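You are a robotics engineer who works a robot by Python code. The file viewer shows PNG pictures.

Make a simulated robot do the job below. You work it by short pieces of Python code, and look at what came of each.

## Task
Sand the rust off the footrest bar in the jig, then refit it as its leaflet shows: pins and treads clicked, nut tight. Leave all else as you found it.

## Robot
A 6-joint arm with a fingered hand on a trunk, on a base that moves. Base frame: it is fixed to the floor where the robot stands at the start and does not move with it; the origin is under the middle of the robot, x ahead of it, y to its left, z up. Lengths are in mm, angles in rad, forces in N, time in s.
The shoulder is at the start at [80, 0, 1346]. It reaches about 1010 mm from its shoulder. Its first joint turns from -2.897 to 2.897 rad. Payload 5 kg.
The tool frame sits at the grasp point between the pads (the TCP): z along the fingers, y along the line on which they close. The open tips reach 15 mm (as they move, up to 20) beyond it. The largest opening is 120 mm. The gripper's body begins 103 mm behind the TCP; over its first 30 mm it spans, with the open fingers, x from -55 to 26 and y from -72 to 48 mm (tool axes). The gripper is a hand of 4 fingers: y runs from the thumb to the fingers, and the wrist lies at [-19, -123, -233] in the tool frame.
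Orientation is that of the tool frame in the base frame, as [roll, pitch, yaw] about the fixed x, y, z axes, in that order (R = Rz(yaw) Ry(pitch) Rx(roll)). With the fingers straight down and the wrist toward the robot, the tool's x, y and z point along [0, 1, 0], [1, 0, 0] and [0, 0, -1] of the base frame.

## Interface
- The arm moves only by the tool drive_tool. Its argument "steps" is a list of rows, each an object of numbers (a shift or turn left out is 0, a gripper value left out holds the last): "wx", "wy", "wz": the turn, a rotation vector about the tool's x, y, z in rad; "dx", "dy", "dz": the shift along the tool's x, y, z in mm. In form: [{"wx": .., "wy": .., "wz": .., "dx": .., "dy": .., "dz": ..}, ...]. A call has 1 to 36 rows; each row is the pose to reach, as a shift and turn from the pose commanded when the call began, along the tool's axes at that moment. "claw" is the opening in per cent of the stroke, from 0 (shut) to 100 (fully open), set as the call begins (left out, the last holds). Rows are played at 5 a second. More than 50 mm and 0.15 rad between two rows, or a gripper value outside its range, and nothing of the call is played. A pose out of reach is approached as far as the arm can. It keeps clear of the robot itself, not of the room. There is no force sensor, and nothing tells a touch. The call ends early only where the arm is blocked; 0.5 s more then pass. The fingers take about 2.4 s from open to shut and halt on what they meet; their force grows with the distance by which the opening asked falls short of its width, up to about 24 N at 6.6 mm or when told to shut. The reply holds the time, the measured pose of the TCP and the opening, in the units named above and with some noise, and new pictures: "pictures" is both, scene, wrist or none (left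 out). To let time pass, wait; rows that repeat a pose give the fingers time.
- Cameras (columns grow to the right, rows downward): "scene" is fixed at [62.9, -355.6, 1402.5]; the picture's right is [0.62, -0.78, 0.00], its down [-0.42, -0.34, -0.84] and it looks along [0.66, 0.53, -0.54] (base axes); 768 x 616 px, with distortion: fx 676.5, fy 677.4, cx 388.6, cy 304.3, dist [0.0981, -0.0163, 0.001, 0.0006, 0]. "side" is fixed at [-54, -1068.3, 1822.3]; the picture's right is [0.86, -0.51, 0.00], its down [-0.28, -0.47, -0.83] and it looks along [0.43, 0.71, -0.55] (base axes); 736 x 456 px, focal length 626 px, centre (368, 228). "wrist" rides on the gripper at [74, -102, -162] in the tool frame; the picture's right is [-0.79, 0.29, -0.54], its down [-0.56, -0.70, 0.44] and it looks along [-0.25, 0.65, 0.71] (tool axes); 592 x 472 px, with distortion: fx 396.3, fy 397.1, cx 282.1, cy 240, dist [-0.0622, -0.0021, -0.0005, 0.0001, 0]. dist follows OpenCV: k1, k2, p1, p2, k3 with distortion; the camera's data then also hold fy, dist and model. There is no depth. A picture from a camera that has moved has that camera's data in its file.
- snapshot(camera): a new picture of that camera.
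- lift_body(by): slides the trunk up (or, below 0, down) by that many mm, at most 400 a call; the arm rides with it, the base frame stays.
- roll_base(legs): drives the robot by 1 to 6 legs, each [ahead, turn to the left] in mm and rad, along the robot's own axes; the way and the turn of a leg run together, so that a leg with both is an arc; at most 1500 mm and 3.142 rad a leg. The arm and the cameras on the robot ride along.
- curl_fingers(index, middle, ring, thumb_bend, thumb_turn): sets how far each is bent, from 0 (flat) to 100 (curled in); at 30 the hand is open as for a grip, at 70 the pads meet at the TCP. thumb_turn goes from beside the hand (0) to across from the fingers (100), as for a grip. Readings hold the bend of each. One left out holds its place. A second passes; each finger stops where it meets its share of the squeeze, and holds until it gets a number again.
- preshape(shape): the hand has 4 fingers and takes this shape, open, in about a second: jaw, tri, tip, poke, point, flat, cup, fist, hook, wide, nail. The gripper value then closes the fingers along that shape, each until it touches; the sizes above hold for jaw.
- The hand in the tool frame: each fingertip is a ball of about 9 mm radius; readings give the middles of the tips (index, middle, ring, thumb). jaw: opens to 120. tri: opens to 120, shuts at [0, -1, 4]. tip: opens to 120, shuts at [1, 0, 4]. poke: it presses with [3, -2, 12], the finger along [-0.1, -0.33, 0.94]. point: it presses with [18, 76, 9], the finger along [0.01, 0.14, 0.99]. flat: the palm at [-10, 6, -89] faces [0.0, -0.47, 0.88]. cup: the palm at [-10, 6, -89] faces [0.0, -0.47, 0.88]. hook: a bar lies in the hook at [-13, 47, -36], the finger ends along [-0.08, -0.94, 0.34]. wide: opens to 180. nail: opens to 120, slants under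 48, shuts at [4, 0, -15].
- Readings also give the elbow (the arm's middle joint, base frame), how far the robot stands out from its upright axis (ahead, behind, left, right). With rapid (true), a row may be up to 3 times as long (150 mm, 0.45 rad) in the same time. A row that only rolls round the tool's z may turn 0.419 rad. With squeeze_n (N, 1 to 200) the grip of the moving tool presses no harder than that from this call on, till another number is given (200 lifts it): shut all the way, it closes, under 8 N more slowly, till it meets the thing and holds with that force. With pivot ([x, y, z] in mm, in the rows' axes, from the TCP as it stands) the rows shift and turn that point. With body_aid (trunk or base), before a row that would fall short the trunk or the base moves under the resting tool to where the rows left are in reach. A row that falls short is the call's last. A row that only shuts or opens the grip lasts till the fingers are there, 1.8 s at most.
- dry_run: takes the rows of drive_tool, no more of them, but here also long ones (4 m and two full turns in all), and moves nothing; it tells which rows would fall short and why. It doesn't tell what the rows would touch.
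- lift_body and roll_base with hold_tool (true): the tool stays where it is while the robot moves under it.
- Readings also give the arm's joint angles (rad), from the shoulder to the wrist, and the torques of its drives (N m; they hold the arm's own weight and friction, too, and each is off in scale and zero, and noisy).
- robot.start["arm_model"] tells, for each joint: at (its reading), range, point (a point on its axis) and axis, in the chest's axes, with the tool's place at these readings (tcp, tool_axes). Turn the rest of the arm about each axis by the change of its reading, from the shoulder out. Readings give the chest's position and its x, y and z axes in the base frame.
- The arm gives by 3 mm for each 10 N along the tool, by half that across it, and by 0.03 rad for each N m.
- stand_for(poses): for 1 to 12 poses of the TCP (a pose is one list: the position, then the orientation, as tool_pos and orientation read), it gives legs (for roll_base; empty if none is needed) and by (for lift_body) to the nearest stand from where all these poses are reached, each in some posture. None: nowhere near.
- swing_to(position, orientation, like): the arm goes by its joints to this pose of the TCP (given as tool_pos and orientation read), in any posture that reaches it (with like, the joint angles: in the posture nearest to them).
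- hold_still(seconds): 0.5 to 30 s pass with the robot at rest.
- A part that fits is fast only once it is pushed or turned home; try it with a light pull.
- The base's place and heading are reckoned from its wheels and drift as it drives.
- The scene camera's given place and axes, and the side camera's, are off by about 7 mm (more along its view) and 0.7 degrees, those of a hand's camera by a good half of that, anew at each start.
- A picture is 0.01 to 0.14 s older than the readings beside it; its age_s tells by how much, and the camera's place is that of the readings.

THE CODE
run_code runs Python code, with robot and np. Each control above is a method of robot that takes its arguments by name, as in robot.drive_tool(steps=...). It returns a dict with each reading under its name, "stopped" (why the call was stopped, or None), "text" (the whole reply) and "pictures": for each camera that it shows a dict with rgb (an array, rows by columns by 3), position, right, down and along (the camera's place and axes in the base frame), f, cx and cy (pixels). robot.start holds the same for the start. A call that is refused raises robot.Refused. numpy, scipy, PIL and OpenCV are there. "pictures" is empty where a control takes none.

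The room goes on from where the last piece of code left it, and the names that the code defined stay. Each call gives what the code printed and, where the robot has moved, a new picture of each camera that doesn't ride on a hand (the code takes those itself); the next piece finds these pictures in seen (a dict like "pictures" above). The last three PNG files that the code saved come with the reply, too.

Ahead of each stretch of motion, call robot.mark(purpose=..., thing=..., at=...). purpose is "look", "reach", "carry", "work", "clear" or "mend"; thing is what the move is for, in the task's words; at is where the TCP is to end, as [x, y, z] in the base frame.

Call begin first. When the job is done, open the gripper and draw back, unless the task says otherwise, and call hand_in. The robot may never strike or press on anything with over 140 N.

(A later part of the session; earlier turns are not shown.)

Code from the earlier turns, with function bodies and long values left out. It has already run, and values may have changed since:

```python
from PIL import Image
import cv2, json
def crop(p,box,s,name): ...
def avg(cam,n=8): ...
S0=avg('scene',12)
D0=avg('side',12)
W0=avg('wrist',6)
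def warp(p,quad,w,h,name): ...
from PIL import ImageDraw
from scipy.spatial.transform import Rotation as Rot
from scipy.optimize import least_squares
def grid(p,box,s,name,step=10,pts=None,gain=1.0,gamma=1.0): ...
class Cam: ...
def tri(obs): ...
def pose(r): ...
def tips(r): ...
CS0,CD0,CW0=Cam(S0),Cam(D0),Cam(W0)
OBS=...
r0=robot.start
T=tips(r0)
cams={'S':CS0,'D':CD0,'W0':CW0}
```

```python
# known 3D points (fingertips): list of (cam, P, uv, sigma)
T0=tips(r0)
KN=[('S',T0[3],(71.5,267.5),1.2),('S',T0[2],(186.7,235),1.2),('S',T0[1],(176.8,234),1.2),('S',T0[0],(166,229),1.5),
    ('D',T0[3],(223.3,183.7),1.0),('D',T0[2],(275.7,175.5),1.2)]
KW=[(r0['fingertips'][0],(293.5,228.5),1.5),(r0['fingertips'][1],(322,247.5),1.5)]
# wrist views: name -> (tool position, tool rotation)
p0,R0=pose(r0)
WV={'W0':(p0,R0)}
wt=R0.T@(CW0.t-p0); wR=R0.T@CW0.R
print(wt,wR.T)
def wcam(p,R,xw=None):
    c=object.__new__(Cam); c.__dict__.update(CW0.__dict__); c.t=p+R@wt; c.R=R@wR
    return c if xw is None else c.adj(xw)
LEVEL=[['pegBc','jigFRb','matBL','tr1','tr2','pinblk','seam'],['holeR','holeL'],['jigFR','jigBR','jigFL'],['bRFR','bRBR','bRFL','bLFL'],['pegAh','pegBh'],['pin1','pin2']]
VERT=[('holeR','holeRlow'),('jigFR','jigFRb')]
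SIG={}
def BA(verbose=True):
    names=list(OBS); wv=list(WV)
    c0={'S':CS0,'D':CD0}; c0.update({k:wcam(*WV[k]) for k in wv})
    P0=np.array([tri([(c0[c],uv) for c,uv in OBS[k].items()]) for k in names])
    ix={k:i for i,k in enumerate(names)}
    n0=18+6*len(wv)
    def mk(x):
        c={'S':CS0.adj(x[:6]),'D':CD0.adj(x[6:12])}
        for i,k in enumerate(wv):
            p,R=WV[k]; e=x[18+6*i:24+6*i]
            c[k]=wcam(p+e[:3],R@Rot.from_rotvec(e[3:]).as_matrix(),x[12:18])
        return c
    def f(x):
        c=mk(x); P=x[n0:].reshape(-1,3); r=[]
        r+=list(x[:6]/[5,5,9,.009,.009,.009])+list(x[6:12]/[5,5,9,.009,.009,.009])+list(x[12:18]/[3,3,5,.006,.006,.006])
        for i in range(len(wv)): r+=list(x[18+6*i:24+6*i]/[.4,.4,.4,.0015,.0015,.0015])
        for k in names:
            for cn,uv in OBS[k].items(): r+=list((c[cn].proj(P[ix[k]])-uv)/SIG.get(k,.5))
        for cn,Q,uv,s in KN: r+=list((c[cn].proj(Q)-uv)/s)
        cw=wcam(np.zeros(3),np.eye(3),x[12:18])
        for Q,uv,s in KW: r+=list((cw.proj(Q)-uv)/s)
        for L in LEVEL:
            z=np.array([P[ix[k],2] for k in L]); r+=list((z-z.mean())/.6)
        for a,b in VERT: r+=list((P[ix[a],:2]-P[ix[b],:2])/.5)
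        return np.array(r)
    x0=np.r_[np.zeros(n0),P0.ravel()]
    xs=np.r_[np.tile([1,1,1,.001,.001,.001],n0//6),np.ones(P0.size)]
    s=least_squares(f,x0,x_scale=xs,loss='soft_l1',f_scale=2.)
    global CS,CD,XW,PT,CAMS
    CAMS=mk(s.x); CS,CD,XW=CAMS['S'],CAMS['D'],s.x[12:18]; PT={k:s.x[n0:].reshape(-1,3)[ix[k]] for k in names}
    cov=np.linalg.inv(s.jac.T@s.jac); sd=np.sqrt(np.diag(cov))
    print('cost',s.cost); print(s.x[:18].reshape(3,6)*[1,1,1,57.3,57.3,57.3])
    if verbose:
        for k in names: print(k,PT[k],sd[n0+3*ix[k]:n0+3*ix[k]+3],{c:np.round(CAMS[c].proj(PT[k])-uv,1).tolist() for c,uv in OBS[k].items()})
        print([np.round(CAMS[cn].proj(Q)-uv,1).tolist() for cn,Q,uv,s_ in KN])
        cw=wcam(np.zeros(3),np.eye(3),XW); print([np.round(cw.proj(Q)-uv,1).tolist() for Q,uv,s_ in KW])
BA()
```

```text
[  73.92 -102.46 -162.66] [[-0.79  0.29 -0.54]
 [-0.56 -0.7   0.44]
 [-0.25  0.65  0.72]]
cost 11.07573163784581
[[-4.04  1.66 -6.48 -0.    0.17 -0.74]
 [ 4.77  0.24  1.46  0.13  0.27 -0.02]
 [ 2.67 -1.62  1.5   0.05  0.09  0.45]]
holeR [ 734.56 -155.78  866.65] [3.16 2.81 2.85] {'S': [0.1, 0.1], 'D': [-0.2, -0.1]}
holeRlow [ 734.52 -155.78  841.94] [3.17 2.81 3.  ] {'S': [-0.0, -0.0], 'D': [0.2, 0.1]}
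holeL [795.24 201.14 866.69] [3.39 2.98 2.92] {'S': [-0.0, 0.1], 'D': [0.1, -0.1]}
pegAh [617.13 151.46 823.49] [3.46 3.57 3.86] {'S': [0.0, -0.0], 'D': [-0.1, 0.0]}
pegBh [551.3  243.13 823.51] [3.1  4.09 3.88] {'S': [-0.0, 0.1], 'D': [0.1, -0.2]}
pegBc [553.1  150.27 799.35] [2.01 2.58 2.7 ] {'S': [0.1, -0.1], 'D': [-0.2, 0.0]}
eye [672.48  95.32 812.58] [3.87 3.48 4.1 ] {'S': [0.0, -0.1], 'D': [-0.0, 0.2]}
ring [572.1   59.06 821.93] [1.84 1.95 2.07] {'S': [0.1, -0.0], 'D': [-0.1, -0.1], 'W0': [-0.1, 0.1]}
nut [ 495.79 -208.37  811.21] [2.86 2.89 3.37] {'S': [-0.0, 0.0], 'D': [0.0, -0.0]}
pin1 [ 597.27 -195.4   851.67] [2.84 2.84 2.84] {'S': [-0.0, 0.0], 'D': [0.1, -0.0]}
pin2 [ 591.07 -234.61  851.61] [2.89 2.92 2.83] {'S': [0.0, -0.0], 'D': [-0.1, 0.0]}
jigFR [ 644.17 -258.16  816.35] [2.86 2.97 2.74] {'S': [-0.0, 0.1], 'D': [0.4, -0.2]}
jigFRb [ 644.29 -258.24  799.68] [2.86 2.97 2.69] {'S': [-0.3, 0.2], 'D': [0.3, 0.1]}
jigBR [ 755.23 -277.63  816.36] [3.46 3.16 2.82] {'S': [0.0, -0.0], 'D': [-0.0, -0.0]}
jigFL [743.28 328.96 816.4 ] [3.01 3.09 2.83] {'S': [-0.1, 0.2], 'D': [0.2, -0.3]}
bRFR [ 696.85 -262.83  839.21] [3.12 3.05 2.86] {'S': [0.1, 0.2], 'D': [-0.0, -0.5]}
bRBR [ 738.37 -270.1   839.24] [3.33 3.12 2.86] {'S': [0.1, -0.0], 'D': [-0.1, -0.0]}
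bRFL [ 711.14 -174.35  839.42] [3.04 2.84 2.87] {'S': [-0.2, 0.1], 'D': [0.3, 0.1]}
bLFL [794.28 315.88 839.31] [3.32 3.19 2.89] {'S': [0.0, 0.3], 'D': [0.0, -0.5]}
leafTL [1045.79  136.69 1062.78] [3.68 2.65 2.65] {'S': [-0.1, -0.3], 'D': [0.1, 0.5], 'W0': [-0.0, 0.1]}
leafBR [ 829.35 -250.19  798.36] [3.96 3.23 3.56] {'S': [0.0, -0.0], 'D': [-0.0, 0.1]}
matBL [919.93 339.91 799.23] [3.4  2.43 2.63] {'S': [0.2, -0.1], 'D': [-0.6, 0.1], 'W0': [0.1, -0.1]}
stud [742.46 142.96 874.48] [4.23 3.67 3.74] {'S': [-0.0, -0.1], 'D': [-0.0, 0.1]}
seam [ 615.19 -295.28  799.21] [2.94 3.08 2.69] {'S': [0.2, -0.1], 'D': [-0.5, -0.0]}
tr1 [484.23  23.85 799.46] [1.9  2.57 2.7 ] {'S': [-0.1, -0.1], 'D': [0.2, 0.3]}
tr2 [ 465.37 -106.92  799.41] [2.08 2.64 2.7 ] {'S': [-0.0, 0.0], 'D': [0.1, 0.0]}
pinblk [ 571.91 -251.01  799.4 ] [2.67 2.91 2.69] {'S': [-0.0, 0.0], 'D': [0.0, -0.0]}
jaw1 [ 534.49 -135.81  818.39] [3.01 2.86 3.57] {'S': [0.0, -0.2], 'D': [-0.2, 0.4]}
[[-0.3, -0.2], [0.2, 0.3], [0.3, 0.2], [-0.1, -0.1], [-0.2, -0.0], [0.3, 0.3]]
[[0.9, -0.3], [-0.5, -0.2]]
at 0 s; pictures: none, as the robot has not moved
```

```python
def setjig():
    global JO,JR,JA,Z0
    d=PT['holeL']-PT['holeR']; d2=PT['jigFL']-PT['jigFR']
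    JA=(np.arctan2(d[1],d[0])+np.arctan2(d2[1],d2[0]))/2-np.pi/2
    Z0=np.mean([PT[k][2] for k in LEVEL[0]])
    JO=(PT['holeL']+PT['holeR'])/2; JO[2]=Z0
    JR=Rot.from_euler('z',JA).as_matrix()
    print('JO',JO,'JA',np.degrees(JA))
setjig()
def J(P): return (np.asarray(P,float)-JO)@JR      # base -> jig
def B(P): return np.asarray(P,float)@JR.T+JO      # jig -> base
for k in PT: print(k,J(PT[k]))
def ortho(c,p,h,box,s,name=None,step=10,gamma=1.,pts=None):
    # top view in jig frame: u up, v left. box=(u0,u1,v0,v1)
    u0,u1,v0,v1=box
    U,V=np.meshgrid(np.arange(u1,u0,-1/s),np.arange(v1,v0,-1/s),indexing='ij')
    uv=c.proj(B(np.stack([U,V,np.full_like(U,h)],-1))).astype(np.float32)
    a=cv2.remap(p['rgb'] if isinstance(p,dict) else p,uv[...,0],uv[...,1],cv2.INTER_CUBIC)
    a=np.clip(255*(a/255.)**gamma,0,255).astype(np.uint8)
    im=Image.fromarray(a); d=ImageDraw.Draw(im)
    if step:
        for u in range(int(np.ceil(u0/step))*step,int(u1)+1,step):
            Y=(u1-u)*s; d.text((2,Y-5),str(u),fill=(255,255,0))
            for v in range(int(np.ceil(v0/step))*step,int(v1)+1,step):
                X=(v1-v)*s; d.ellipse([X-1,Y-1,X+1,Y+1],fill=(255,255,0))
        for v in range(int(np.ceil(v0/step))*step,int(v1)+1,step): d.text(((v1-v)*s-8,2),str(v),fill=(255,255,0))
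    if pts is not None:
        for q in pts:
            X=(v1-q[1])*s;Y=(u1-q[0])*s
            d.line([(X-6,Y),(X+6,Y)],fill=(255,0,255)); d.line([(X,Y-6),(X,Y+6)],fill=(255,0,255))
    if name: im.save(name)
    return im
ortho(CS,S0,0,(-330,300,-350,420),2,'a.png',50)
ortho(CS,S0,24,(-300,-100,60,340),5,'b.png',20)
ortho(CD,D0,24,(-300,-100,60,340),5,'c.png',20)
```

```text
JO [764.9   22.68 799.39] JA -9.614975938776695
holeR [  -0.11 -181.02   67.25]
holeRlow [  -0.15 -181.03   42.55]
holeL [  0.11 181.02  67.3 ]
pegAh [-167.2   102.29   24.1 ]
pegBh [-247.42  181.68   24.12]
pegBc [-230.13   90.43   -0.04]
eye [-103.25   56.18   13.18]
ring [-196.17    3.67   22.53]
nut [-226.74 -272.75   11.82]
pin1 [-128.85 -243.01   52.28]
pin2 [-128.41 -282.7    52.21]
jigFR [ -72.13 -297.06   16.95]
jigFRb [ -71.99 -297.12    0.29]
jigBR [  40.62 -297.7    16.96]
jigFL [-72.48 298.37  17.01]
bRFR [ -19.41 -292.86   39.82]
bRBR [  22.74 -293.1    39.85]
bRFL [ -20.1  -203.24   40.03]
bLFL [-20.01 294.    39.92]
leafTL [257.9  159.33 263.38]
leafBR [ 109.12 -258.27   -1.03]
matBL [ 99.87 338.67  -0.16]
stud [-42.21 114.85  75.09]
seam [ -94.5  -338.5    -0.18]
tr1 [-276.93  -45.72    0.07]
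tr2 [-273.68 -177.81    0.02]
pinblk [-144.57 -302.08    0.01]
jaw1 [-200.7  -194.74   19.  ]
at 0 s; pictures: a.png, b.png, c.png
```

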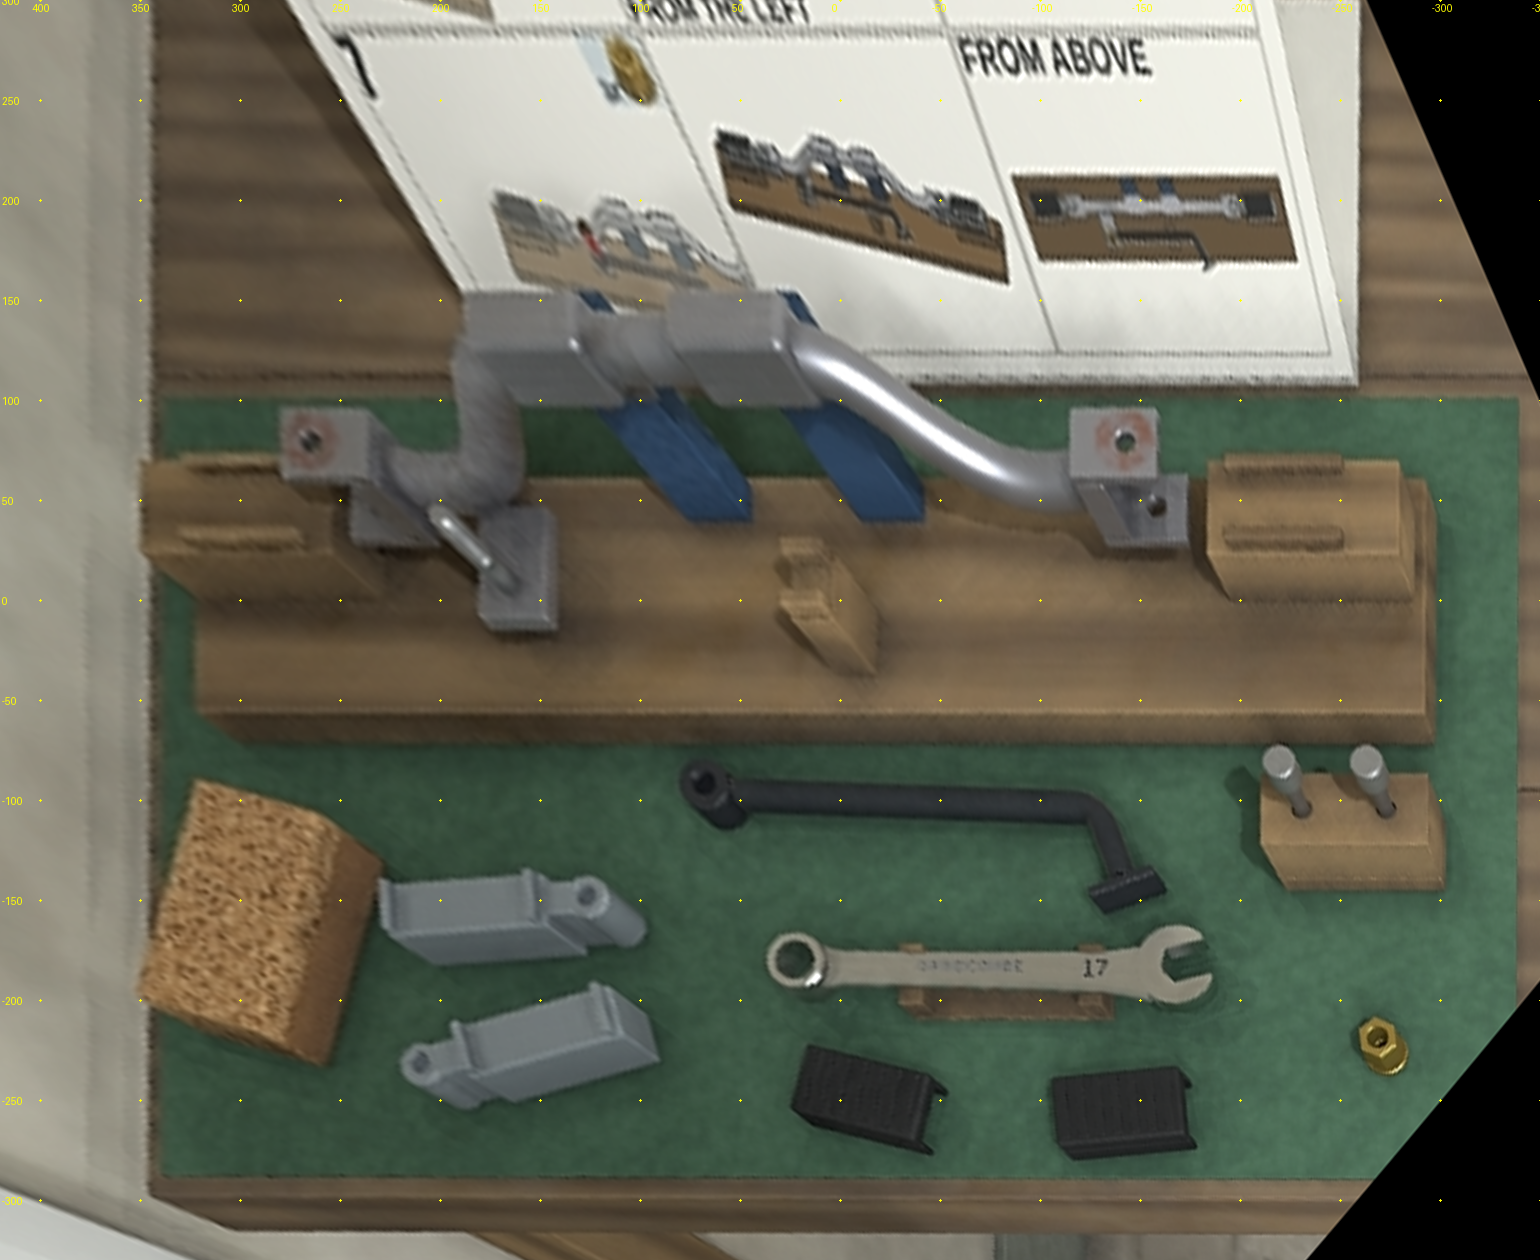

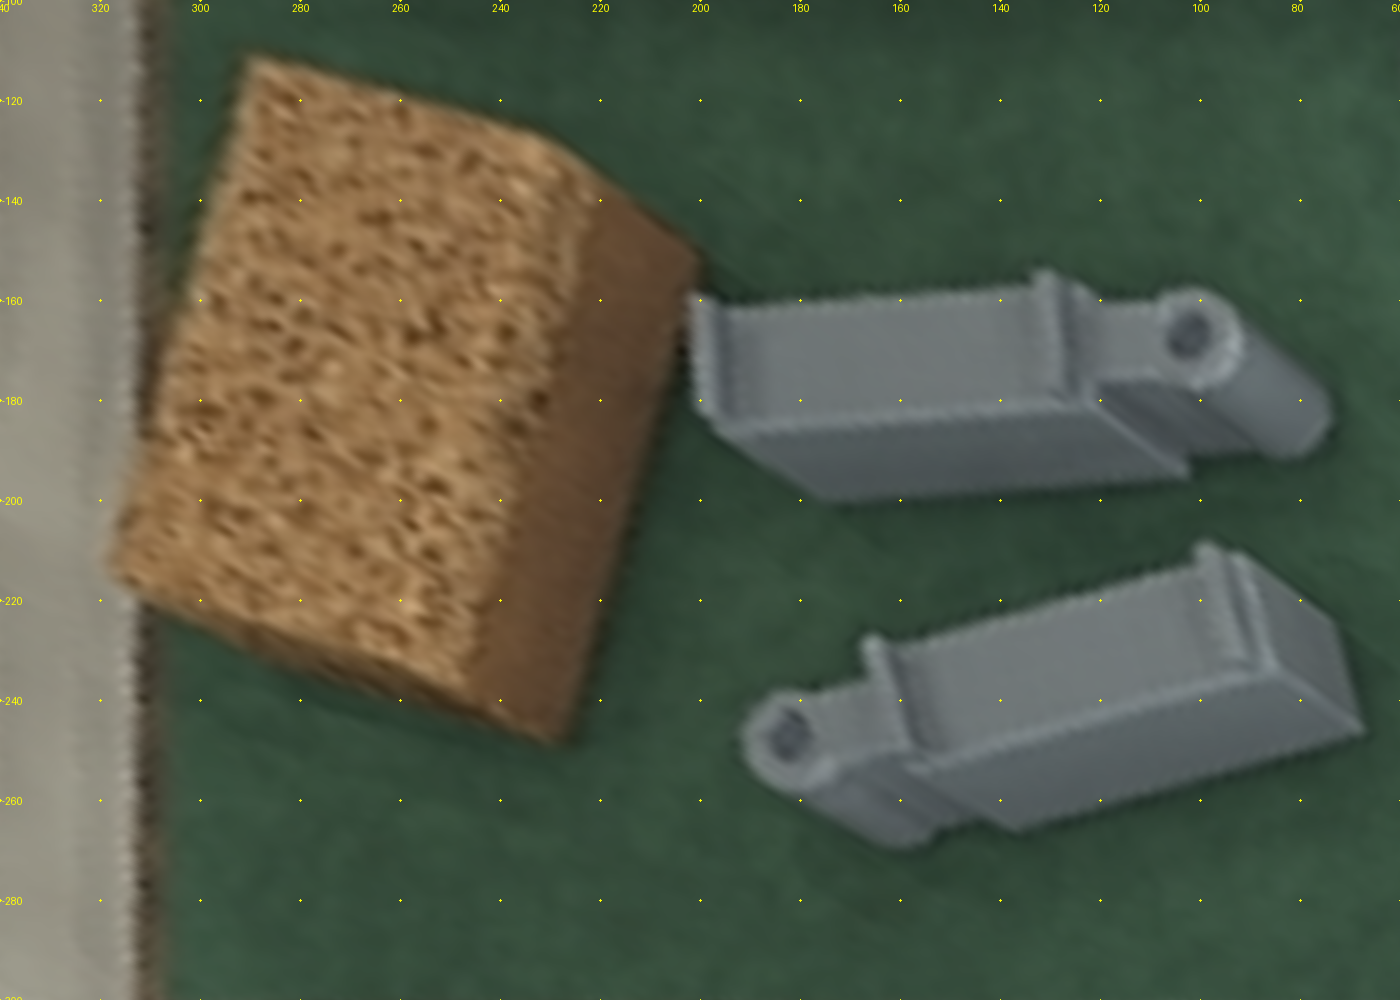

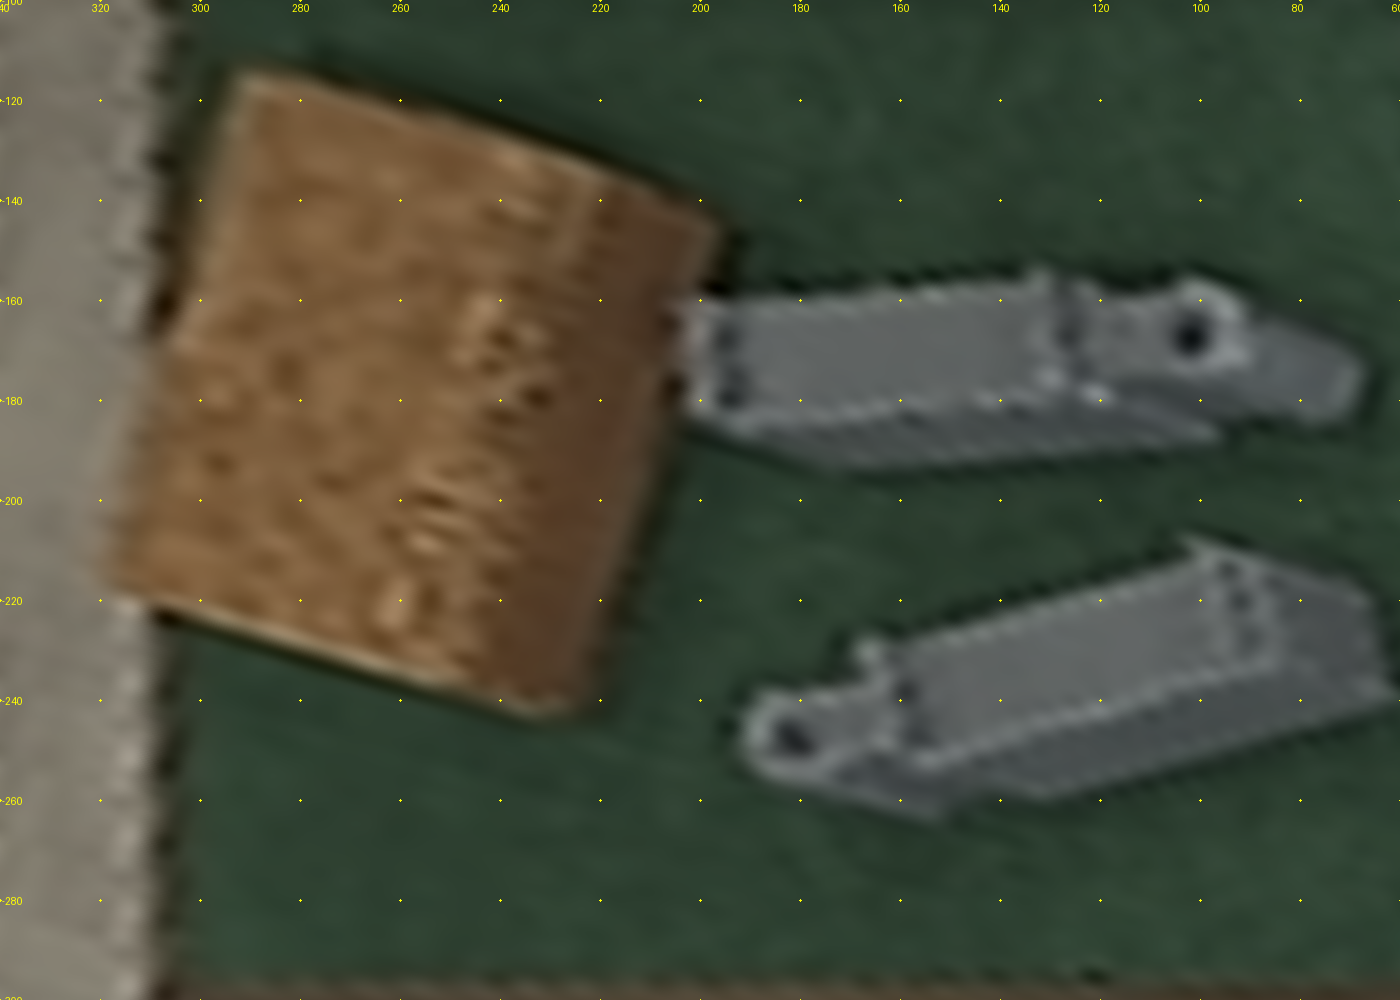

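```python
def t2(s,d,w=None):
    o=[(CS,s),(CD,d)]+([(CAMS['W0'],w)] if w else [])
    P=tri(o); return J(P),[np.round(c.proj(P)-uv,1).tolist() for c,uv in o]
def onh(c,uv,h): return J(c.onz(uv,Z0+h))
def onj(c,uv,ax,val):
    o=J(c.t); v=c.ray(uv)@JR; return o+v*(val-o[ax])/v[ax]
def vline(a,b):
    # intersection (in plan) of vertical planes through two rays
    (c1,u1),(c2,u2)=a,b
    o1,o2=J(c1.t)[:2],J(c2.t)[:2]; v1,v2=(c1.ray(u1)@JR)[:2],(c2.ray(u2)@JR)[:2]
    t=np.linalg.solve(np.c_[v1,-v2],o2-o1); return o1+v1*t[0]
print('room corner',vline((CS,(466,120)),(CD,(462.5,150))))
print('room corner w',vline((CS,(466,120)),(CAMS['W0'],(343,88))))
print('table corner',onh(CAMS['W0'],(352,90),-1),onh(CS,(463,225),-1))
print('frame outer',vline((CS,(150,230)),(CD,(263,170))),vline((CS,(150,230)),(CAMS['W0'],(250,190))))
print('frame inner',vline((CS,(101,230)),(CD,(241,170))))
print('door plate',t2((82,277),(229,187.5)), J(tri([(CS,(48,222)),(CAMS['W0'],(100,325))])))
print('tcp',J(p0),'cam',J(CW0.t),'robot',J([0,0,0]))
for h in(26,28,30,32): print(h,onh(CS,(307.3,296.3),h),onh(CD,(339.5,214.5),h),onh(CS,(241.7,311.5),h),onh(CD,(303.5,216.5),h))
print('blk bottom',onh(CS,(255,346.5),0),onh(CS,(321,329),0),onh(CAMS['W0'],(242,271),0),onh(CAMS['W0'],(276,317),0))
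print('blk w', onh(CAMS['W0'],(337.5,263.5),30),onh(CAMS['W0'],(287,309),30))
print('plate',t2((412.8,322.5),(383,237.5)),t2((398.7,315.5),(378.7,232.5)),t2((437.7,311),(399.5,234.5)))
print('studbase',t2((413,313.5),(385.3,233)))
print('cradle',t2((478.8,380),(402,273)),t2((481.3,359),(402,262)))
print('bar top',t2((477.6,297),(411,230.3)),t2((525,322.8),(425.5,247.5)))
grid(S0,(390,285,445,332),22,'a.png',5)
grid(S0,(460,338,505,385),22,'b.png',5)
grid(S0,(525,556,562,597),26,'c.png',5)
```

```text
room corner [342.34 381.33]
room corner w [324.04 364.99]
table corner [312.24 348.74  -1.  ] [314.2  342.15  -1.  ]
frame outer [-318.08  352.03] [-313.3   364.74]
frame inner [-378.7  356.4]
door plate (array([-419.84,  341.21,  153.24]), [[-0.2, -0.4], [0.1, 0.2]]) [-433.76  371.64  222.55]
tcp [-371.01  309.5   194.51] cam [-484.43  365.34  357.11] robot [-750.37 -150.12 -799.39]
26 [-113.4  286.7   26. ] [-115.16  288.99   26.  ] [-216.7   315.81   26.  ] [-218.4   317.29   26.  ]
28 [-115.21  284.01   28.  ] [-116.17  285.97   28.  ] [-218.15  313.02   28.  ] [-219.21  314.21   28.  ]
30 [-117.01  281.32   30.  ] [-117.19  282.96   30.  ] [-219.6   310.23   30.  ] [-220.02  311.14   30.  ]
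32 [-118.82  278.63   32.  ] [-118.2   279.94   32.  ] [-221.05  307.44   32.  ] [-220.82  308.07   32.  ]
blk bottom [-233.17  255.81    0.  ] [-130.44  228.71    0.  ] [-215.09  311.54    0.  ] [-232.32  249.85    0.  ]
blk w [-132.17  224.45   30.  ] [-236.31  253.28   30.  ]
plate (array([-52.58, 103.35,  43.98]), [[-0.1, -0.7], [-0.0, 0.4]]) (array([-52.63, 134.4 ,  41.03]), [[-0.1, -0.9], [-0.0, 0.5]]) (array([-4.24, 99.59, 45.15]), [[-0.0, -0.4], [-0.0, 0.2]])
studbase (array([-40.29, 116.19,  48.12]), [[-0.1, -0.6], [-0.0, 0.3]])
cradle (array([-54.97, -32.53,  19.15]), [[0.0, -0.2], [-0.0, 0.1]]) (array([-57.4 , -34.98,  57.49]), [[-0.0, -0.1], [-0.0, 0.1]])
bar top (array([ -7.45,  22.49, 107.91]), [[-0.0, -0.3], [-0.0, 0.2]]) (array([ -4.45, -58.75, 105.14]), [[-0.0, -0.3], [-0.0, 0.1]])
at 0 s; pictures: a.png, b.png, c.png
```

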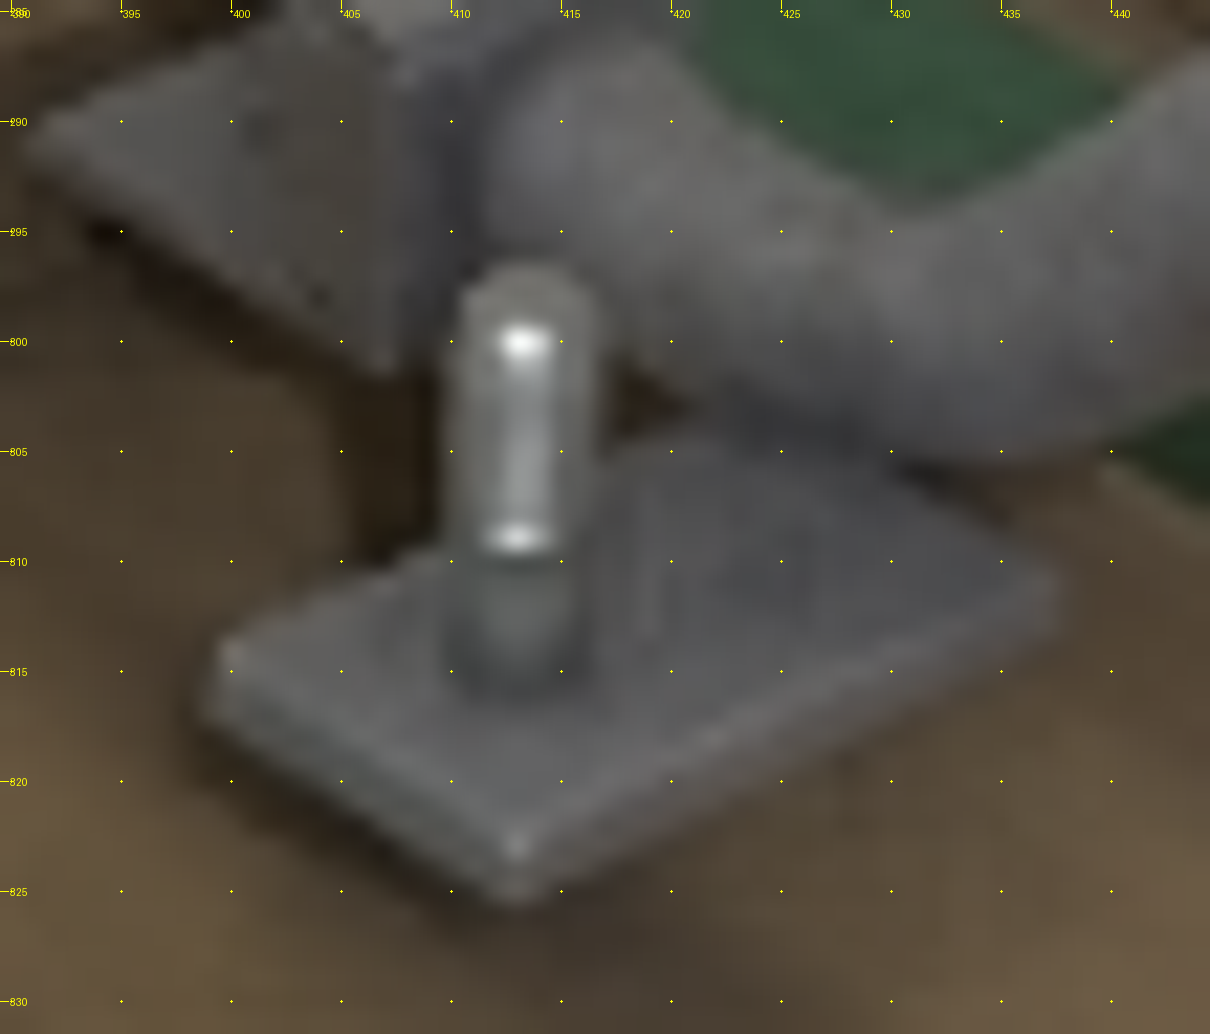

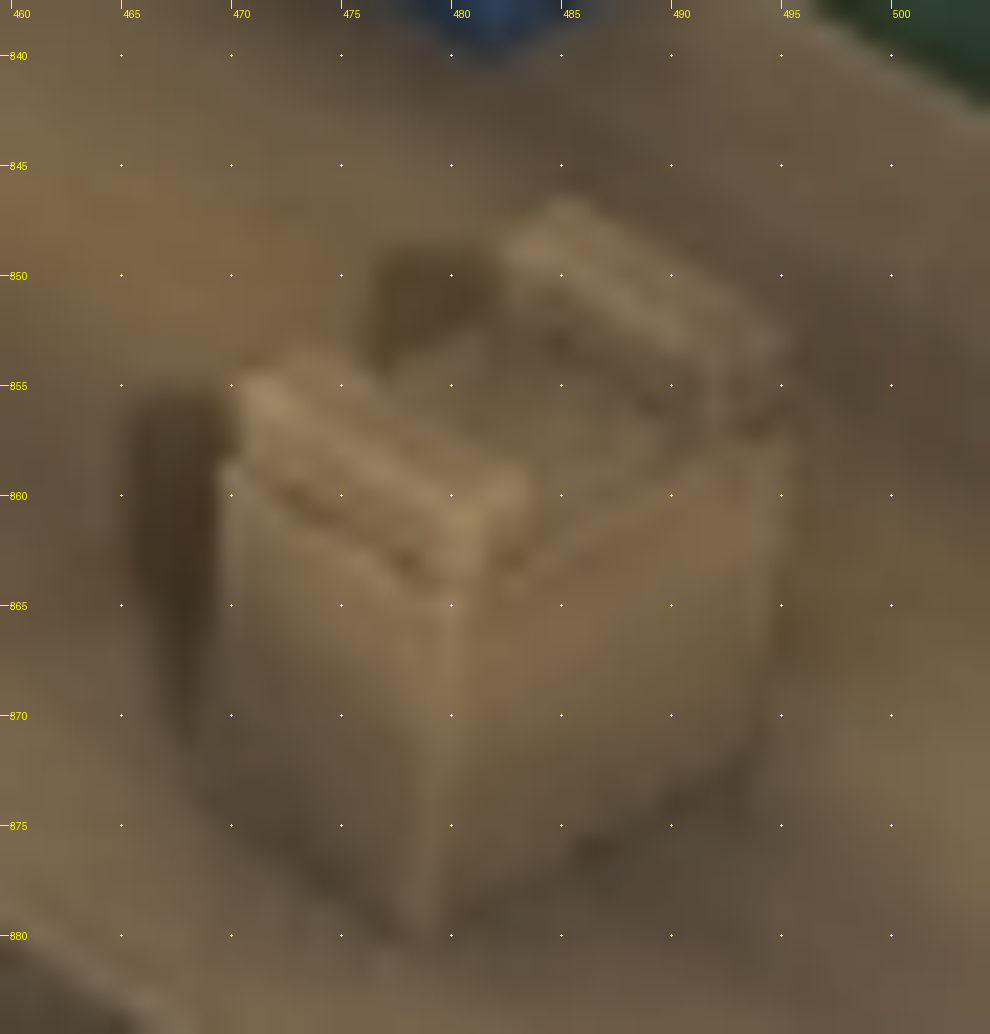

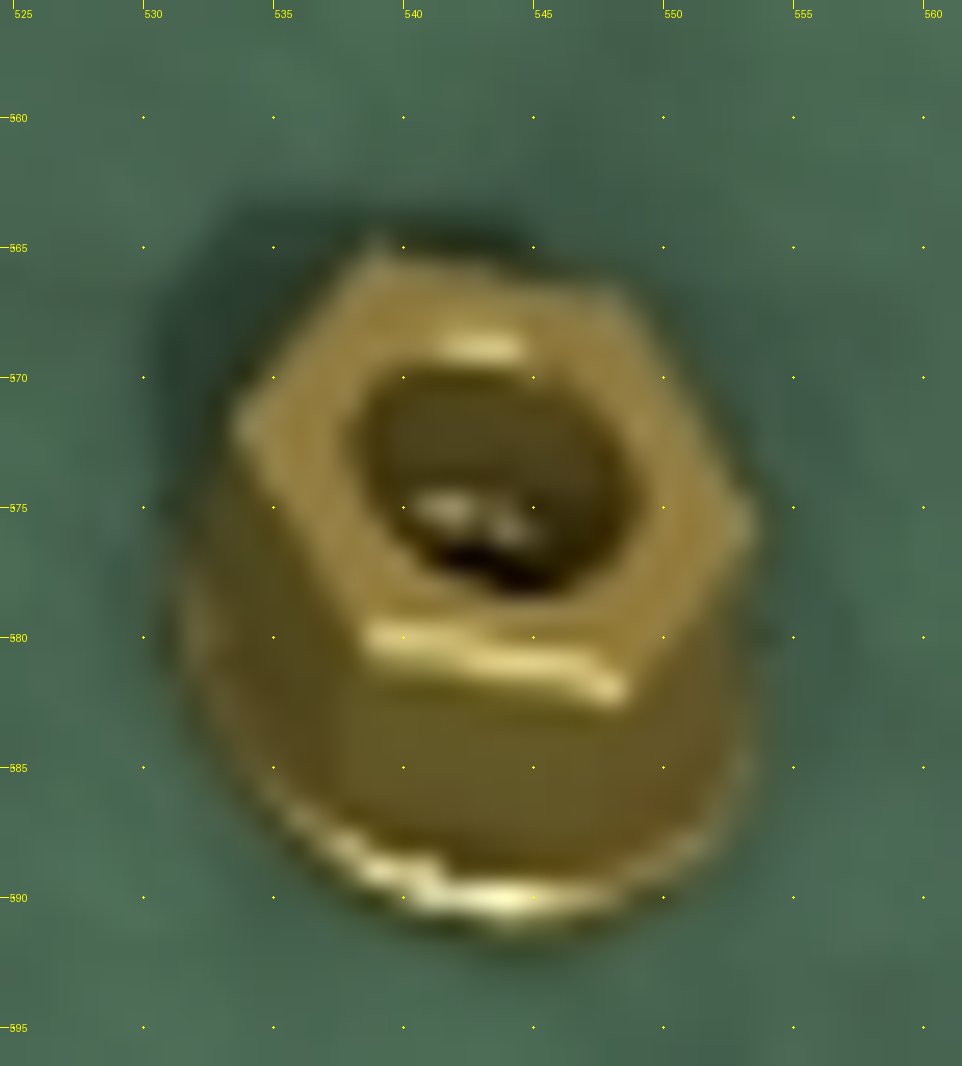

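```python
AM=robot.start['arm_model']
q0=np.array(AM['at']); AX=np.array(AM['axis']); PP=np.array(AM['point']); RNG=np.array(AM['range'])
CH=np.array(robot.start['chest position'])
IDX=[0,1,3,4,5,6]
def fk(q,full=False):
    R=np.eye(3);t=np.zeros(3); pts=[]
    for i in range(7):
        pts.append(R@PP[i]+t)
        if i==2: continue
        Ri=Rot.from_rotvec(AX[i]/np.linalg.norm(AX[i])*(q[i]-q0[i])).as_matrix()
        t=R@(PP[i]-Ri@PP[i])+t; R=R@Ri
    p=R@np.array(AM['tcp'])+t+CH; Rt=R@np.array(AM['tool_axes']).T
    return (p,Rt,np.array(pts)+CH) if full else (p,Rt)
def ik(p,R,qs):
    def f(x):
        q=np.zeros(7);q[IDX]=x; a,b=fk(q); return np.r_[a-p,200*Rot.from_matrix(b.T@R).as_rotvec()]
    s=least_squares(f,np.clip(np.array(qs)[IDX],RNG[IDX,0]+1e-3,RNG[IDX,1]-1e-3),bounds=(RNG[IDX,0],RNG[IDX,1]))
    q=np.zeros(7);q[IDX]=s.x; return q,np.linalg.norm(s.fun)
RD=np.array([[0,1,0],[1,0,0],[0,0,-1.]]).T
def ori(psi,tx=0,ty=0):
    # psi: heading of tool y from jig u (deg); tx, ty: tilt about tool x, y (deg)
    return JR@Rot.from_euler('z',psi,degrees=True).as_matrix()@RD@Rot.from_rotvec(np.radians([tx,ty,0])).as_matrix()
for name,P,ps in [('block',(-174,268,22),(75,)),('sandL',(0,190,88),(90,60,30,0)),('sandR',(0,-190,88),(90,75,60,30,0)),('pegB',(-233,125,18),(-15,)),('pegR',(0,-240,58),(0,)),('pegL',(0,240,58),(0,)),
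  ('pin',(-128,-243,50),(0,-30,30)),('tread',(-270,-20,12),(-12,)),('nut',(-227,-272,12),(0,-30)),('stud',(-42,115,72),(120,90,60,30,0,-30,-60,-90,-120))]:
    for psi in ps:
        q,e=ik(B(P),ori(psi),[-.3,.6,0,1.5,0,-1.3,0]); a,b,pts=fk(q,True)
        print(name,psi,q,round(e,1),'elbow',J(pts[3]).round(),'wrist',J(pts[5]).round())
for i in range(3):
    w=robot.snapshot(camera='wrist'); print(w.keys(),w['pictures']['wrist']['position'],np.round(w['pictures']['wrist']['along'],4).tolist())
```

```text
block 75 [-0.36  0.48  0.    1.36  0.45 -1.37 -0.77] 0.0 elbow [-479.  -26.  204.] wrist [-187.  144.  255.]
sandL 90 [-0.12  1.17  0.    0.21  0.65 -1.23 -1.46] 2.5 elbow [-297.  -27.  424.] wrist [ 15.  66. 321.]
sandL 60 [-0.16  0.81  0.    0.96  0.43 -1.28 -0.74] 0.0 elbow [-368.  -35.  293.] wrist [-45.  74. 321.]
sandL 30 [-0.24  0.69  0.    1.17  0.07 -1.23 -0.12] 0.0 elbow [-405.  -22.  259.] wrist [-97. 112. 321.]
sandL 0 [-0.34  0.7   0.    1.16 -0.31 -1.29  0.51] 0.0 elbow [-417.    6.  261.] wrist [-123.  171.  321.]
sandR 90 [ 0.42  1.08  0.    0.39  0.62 -1.64 -1.83] 0.0 elbow [-305. -231.  391.] wrist [  19. -313.  321.]
sandR 75 [ 0.43  0.88  0.    0.81  0.65 -1.67 -1.5 ] 0.0 elbow [-343. -225.  319.] wrist [ -13. -314.  321.]
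sandR 60 [ 0.43  0.76  0.    1.04  0.62 -1.61 -1.22] 0.0 elbow [-373. -218.  280.] wrist [ -45. -306.  321.]
sandR 30 [ 0.39  0.59  0.    1.36  0.42 -1.46 -0.69] 0.0 elbow [-419. -195.  231.] wrist [ -97. -268.  321.]
sandR 0 [ 0.3   0.5   0.    1.52  0.08 -1.38 -0.12] 0.0 elbow [-443. -167.  209.] wrist [-123. -209.  321.]
pegB -15 [-0.55  0.13  0.    1.86 -0.52 -1.59  0.86] 0.0 elbow [-602.  -77.  149.] wrist [-357.  138.  251.]
pegR 0 [ 0.39  0.5   0.    1.42  0.14 -1.29 -0.21] 0.0 elbow [-447. -187.  209.] wrist [-123. -259.  291.]
pegL 0 [-0.41  0.78  0.    0.93 -0.37 -1.17  0.63] 0.0 elbow [-409.   34.  284.] wrist [-123.  221.  291.]
pin 0 [ 0.46  0.2   0.    1.86  0.17 -1.44 -0.26] 0.0 elbow [-556. -172.  157.] wrist [-251. -262.  283.]
pin -30 [ 0.31  0.19  0.    1.88 -0.23 -1.46  0.34] 0.0 elbow [-558. -154.  155.] wrist [-244. -198.  283.]
pin 30 [ 0.56  0.31  0.    1.71  0.5  -1.59 -0.8 ] 0.0 elbow [-524. -198.  171.] wrist [-225. -321.  283.]
tread -12 [-0.25 -0.15  0.    2.15 -0.36 -1.46  0.57] 0.0 elbow [-691. -146.  139.] wrist [-394.  -13.  245.]
nut 0 [ 0.62 -0.02  0.    2.02  0.27 -1.41 -0.41] 0.0 elbow [-643. -151.  140.] wrist [-350. -291.  245.]
nut -30 [ 0.44 -0.06  0.    2.06 -0.16 -1.37  0.24] 0.0 elbow [-657. -141.  139.] wrist [-343. -227.  245.]
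stud 120 [-0.05  1.15  0.    0.21  0.61 -1.55 -1.95] 7.9 elbow [-293.  -54.  417.] wrist [ 24.  16. 308.]
stud 90 [-0.03  0.8   0.    0.92  0.63 -1.57 -1.32] 0.0 elbow [-358.  -75.  292.] wrist [-23.  -8. 305.]
stud 60 [-0.06  0.61  0.    1.28  0.46 -1.43 -0.78] 0.0 elbow [-413.  -77.  236.] wrist [-87.  -1. 305.]
stud 30 [-0.15  0.51  0.    1.46  0.13 -1.33 -0.2 ] 0.0 elbow [-451.  -65.  210.] wrist [-139.   37.  305.]
stud 0 [-0.26  0.5   0.    1.47 -0.26 -1.38  0.4 ] 0.0 elbow [-463.  -42.  209.] wrist [-165.   96.  305.]
stud -30 [-0.36  0.59  0.    1.31 -0.55 -1.55  0.96] 0.0 elbow [-447.   -8.  231.] wrist [-158.  160.  305.]
stud -60 [-0.4   0.77  0.    0.98 -0.66 -1.74  1.49] 0.0 elbow [-409.   29.  282.] wrist [-120.  212.  305.]
stud -90 [-0.38  1.15  0.    0.21 -0.54 -1.7   2.14] 3.0 elbow [-341.   66.  416.] wrist [-66. 235. 306.]
stud -120 [-0.33  1.17  0.    0.21 -0.34 -1.8   2.57] 32.9 elbow [-329.   50.  424.] wrist [-43. 207. 322.]
dict_keys(['stopped', 'text', 'taken', 'pictures']) [ 348.3  463.8 1156.5] [0.6517, -0.2528, -0.7152]
dict_keys(['stopped', 'text', 'taken', 'pictures']) [ 348.3  463.8 1156.5] [0.6517, -0.2528, -0.7152]
dict_keys(['stopped', 'text', 'taken', 'pictures']) [ 348.3  463.8 1156.5] [0.6517, -0.2528, -0.7152]
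at 0 s; pictures: none, as the robot has not moved
```

```python
from scipy.spatial.transform import Slerp
CMD=[p0.copy(),RD.copy()]
LOG=[]
def psi_of(R):
    y=R[:,1]@JR; return np.degrees(np.arctan2(y[1],y[0]))
def rep(r,tag=''):
    global last
    last=r; p,R=pose(r); e=(p-CMD[0])@JR; er=Rot.from_matrix(CMD[1].T@R).as_rotvec()
    LOG.append((tag,CMD[0].copy(),CMD[1].copy(),{k:v for k,v in r.items() if k not in('pictures','text')}))
    print(tag,'t',r['time'],'J',J(p),'psi %.1f'%psi_of(R),'err',e,'rot(mrad)',(er*1e3).round(1),'w',r['gripper_width'],'stop',r['stopped'])
    return r
def send(poses,claw=None,tag='',**kw):
    p,R=CMD; rows=[]
    for P,Q in poses:
        d=R.T@(P-p); w=Rot.from_matrix(R.T@Q).as_rotvec()
        rows.append(dict(dx=float(d[0]),dy=float(d[1]),dz=float(d[2]),wx=float(w[0]),wy=float(w[1]),wz=float(w[2])))
    if claw is not None: kw['claw']=float(claw)
    r=robot.drive_tool(steps=rows,**kw)
    if r['stopped'] is None: CMD[0],CMD[1]=poses[-1][0].copy(),poses[-1][1].copy()
    else:
        print(r['text']); CMD[0],CMD[1]=pose(r)
    return rep(r,tag)
def path(wps,v=40,w=.12,blend=25,acc=14):
    # wps: list of (jig position, R[, speed mm/row]); corners rounded, speed eased
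    P=[CMD[0]]+[B(x[0]) for x in wps]; Q=[CMD[1]]+[x[1] for x in wps]; V=[x[2] if len(x)>2 else v for x in wps]
    rv=[np.zeros(3)]
    for i in range(1,len(Q)): rv.append(Rot.from_matrix(Q[i]@Q[0].T).as_rotvec())
    k=v/w; X=np.c_[np.array(P),np.array(rv)*k]
    L=np.linalg.norm(np.diff(X,axis=0),axis=1); pts=[X[0]];vs=[V[0]]
    for i in range(1,len(X)):
        if i<len(X)-1:
            b=min(blend,L[i-1]*.45,L[i]*.45); a=X[i]-(X[i]-X[i-1])/max(L[i-1],1e-9)*b; c=X[i]+(X[i+1]-X[i])/max(L[i],1e-9)*b
            s0=pts[-1]
            for t in np.linspace(0,1,60)[1:]: pts.append(s0+(a-s0)*t); vs.append(V[i-1])
            for t in np.linspace(0,1,20)[1:]: pts.append((1-t)**2*a+2*t*(1-t)*X[i]+t*t*c); vs.append(V[i-1]*(1-t)+V[i]*t)
        else:
            s0=pts[-1]
            for t in np.linspace(0,1,60)[1:]: pts.append(s0+(X[i]-s0)*t); vs.append(V[i-1])
    pts=np.array(pts); D=np.diff(pts,axis=0); ds=np.maximum(np.maximum(np.linalg.norm(D[:,:3],axis=1),np.linalg.norm(D[:,3:],axis=1)),1e-9)
    vs=np.array(vs,float); vs[0]=min(vs[0],3);vs[-1]=min(vs[-1],3)
    for i in range(1,len(vs)): vs[i]=min(vs[i],np.sqrt(vs[i-1]**2+2*acc*ds[i-1]))
    for i in range(len(vs)-2,-1,-1): vs[i]=min(vs[i],np.sqrt(vs[i+1]**2+2*acc*ds[i]))
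    t=np.r_[0,np.cumsum(ds/((vs[1:]+vs[:-1])/2))]; n=max(1,int(np.ceil(t[-1])))
    out=[]
    for tt in np.linspace(0,t[-1],n+1)[1:]:
        x=np.array([np.interp(tt,t,pts[:,j]) for j in range(6)]); out.append((x[:3],Rot.from_rotvec(x[3:]/k).as_matrix()@Q[0]))
    return out
def go(wps,claw=None,tag='',v=40,w=.12,blend=25,hold=0,**kw):
    ps=path(wps,v,w,blend); ps+=[ps[-1]]*hold
    while ps:
        r=send(ps[:36],claw,tag,**kw); ps=ps[36:]; claw=None
        if r['stopped']: break
    return r
def grip(claw,n=1,tag='grip',**kw):
    r=send([(CMD[0],CMD[1])]*n,claw,tag,**kw); print(' tips',r['fingertips'],'bend',r['bend']); return r
def mark(purpose,thing,P): robot.mark(purpose=purpose,thing=thing,at=[float(round(x,1)) for x in B(P)])
PICS={}
def look(name,n=6,side=True):
    d={'r':last,'W':avg('wrist',n),'S':avg('scene',n),'cmd':(CMD[0].copy(),CMD[1].copy())}
    if side: d['D']=avg('side',n)
    PICS[name]=d; return d
def wc(d): return CAMS[d] if isinstance(d,str) else wcam(*pose(d['r']),XW)
BLK=np.array([-174.3,269.0]); BPSI=75.0
mark('reach','sanding block',(BLK[0],BLK[1],23.5))
r=go([((-290,255,180),ori(32)),((BLK[0],BLK[1]-3,95),ori(BPSI))],claw=75,blend=60,tag='over block')
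d=look('W1'); Image.fromarray(d['W']['rgb']).resize((1184,944),Image.LANCZOS).save('a.png')
print(r['fingertips'],r['joint angles'],r['joint torques'],r['chest position'])
```

```text
over block t 2.8 J [-174.98  265.93   96.91] psi 75.3 err [-0.68 -0.07  1.91] rot(mrad) [ 3.6  5.  -5. ] w 87.4 stop None
[[8.2, 54.4, 5.3], [-13.4, 54.3, 5.1], [-36.0, 54.7, -0.1], [-0.8, -54.5, 2.9]] [-0.353, 0.525, 0.0, 1.501, 0.443, -1.548, -0.691] [2.47, 27.1, -1.87, 10.48, 1.06, 0.99, 0.02] [0.2, -0.6, 1346.6]
at 3 s; pictures: scene, side, a.png
```

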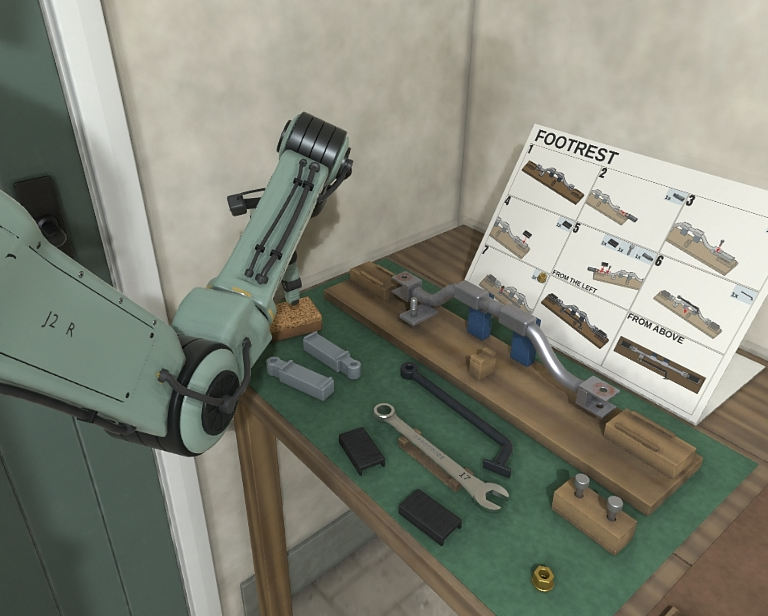

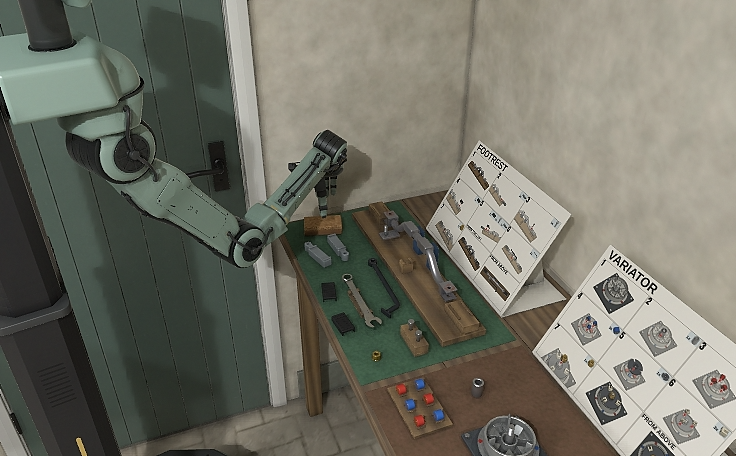

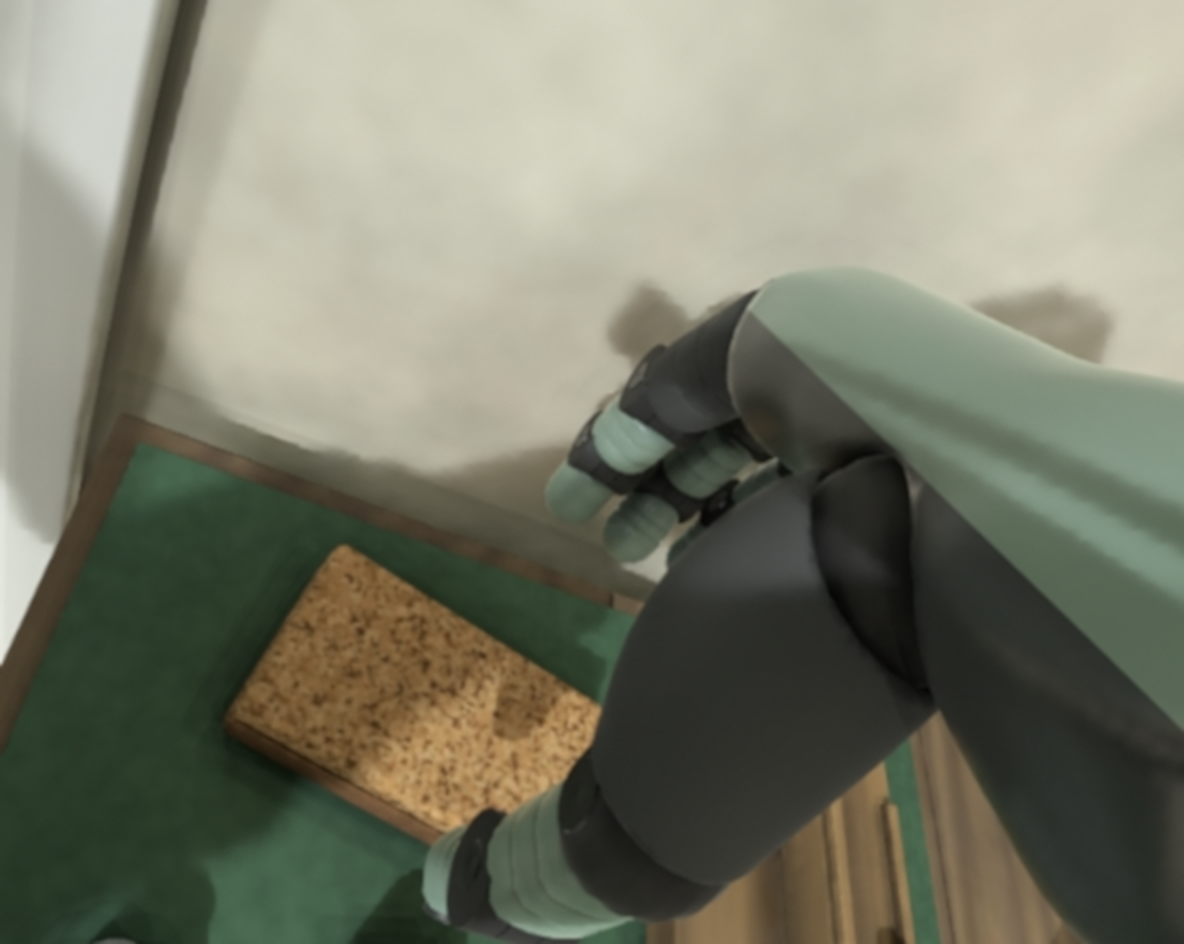

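```python
d=PICS['W1']; c=wc(d)
ortho(c,d['W'],32,(-310,-100,180,360),6,'a.png',20)
grid(d['W'],(40,190,340,450),5,'b.png',20,pts=c.proj(tips(d['r'])))
print(onh(c,(69.5,222),0),onh(CAMS['W0'],(187,302),0))
```

```text
[-287.94  337.11    0.  ] [-288.38  337.81   -0.  ]
at 3 s; pictures: a.png, b.png
```

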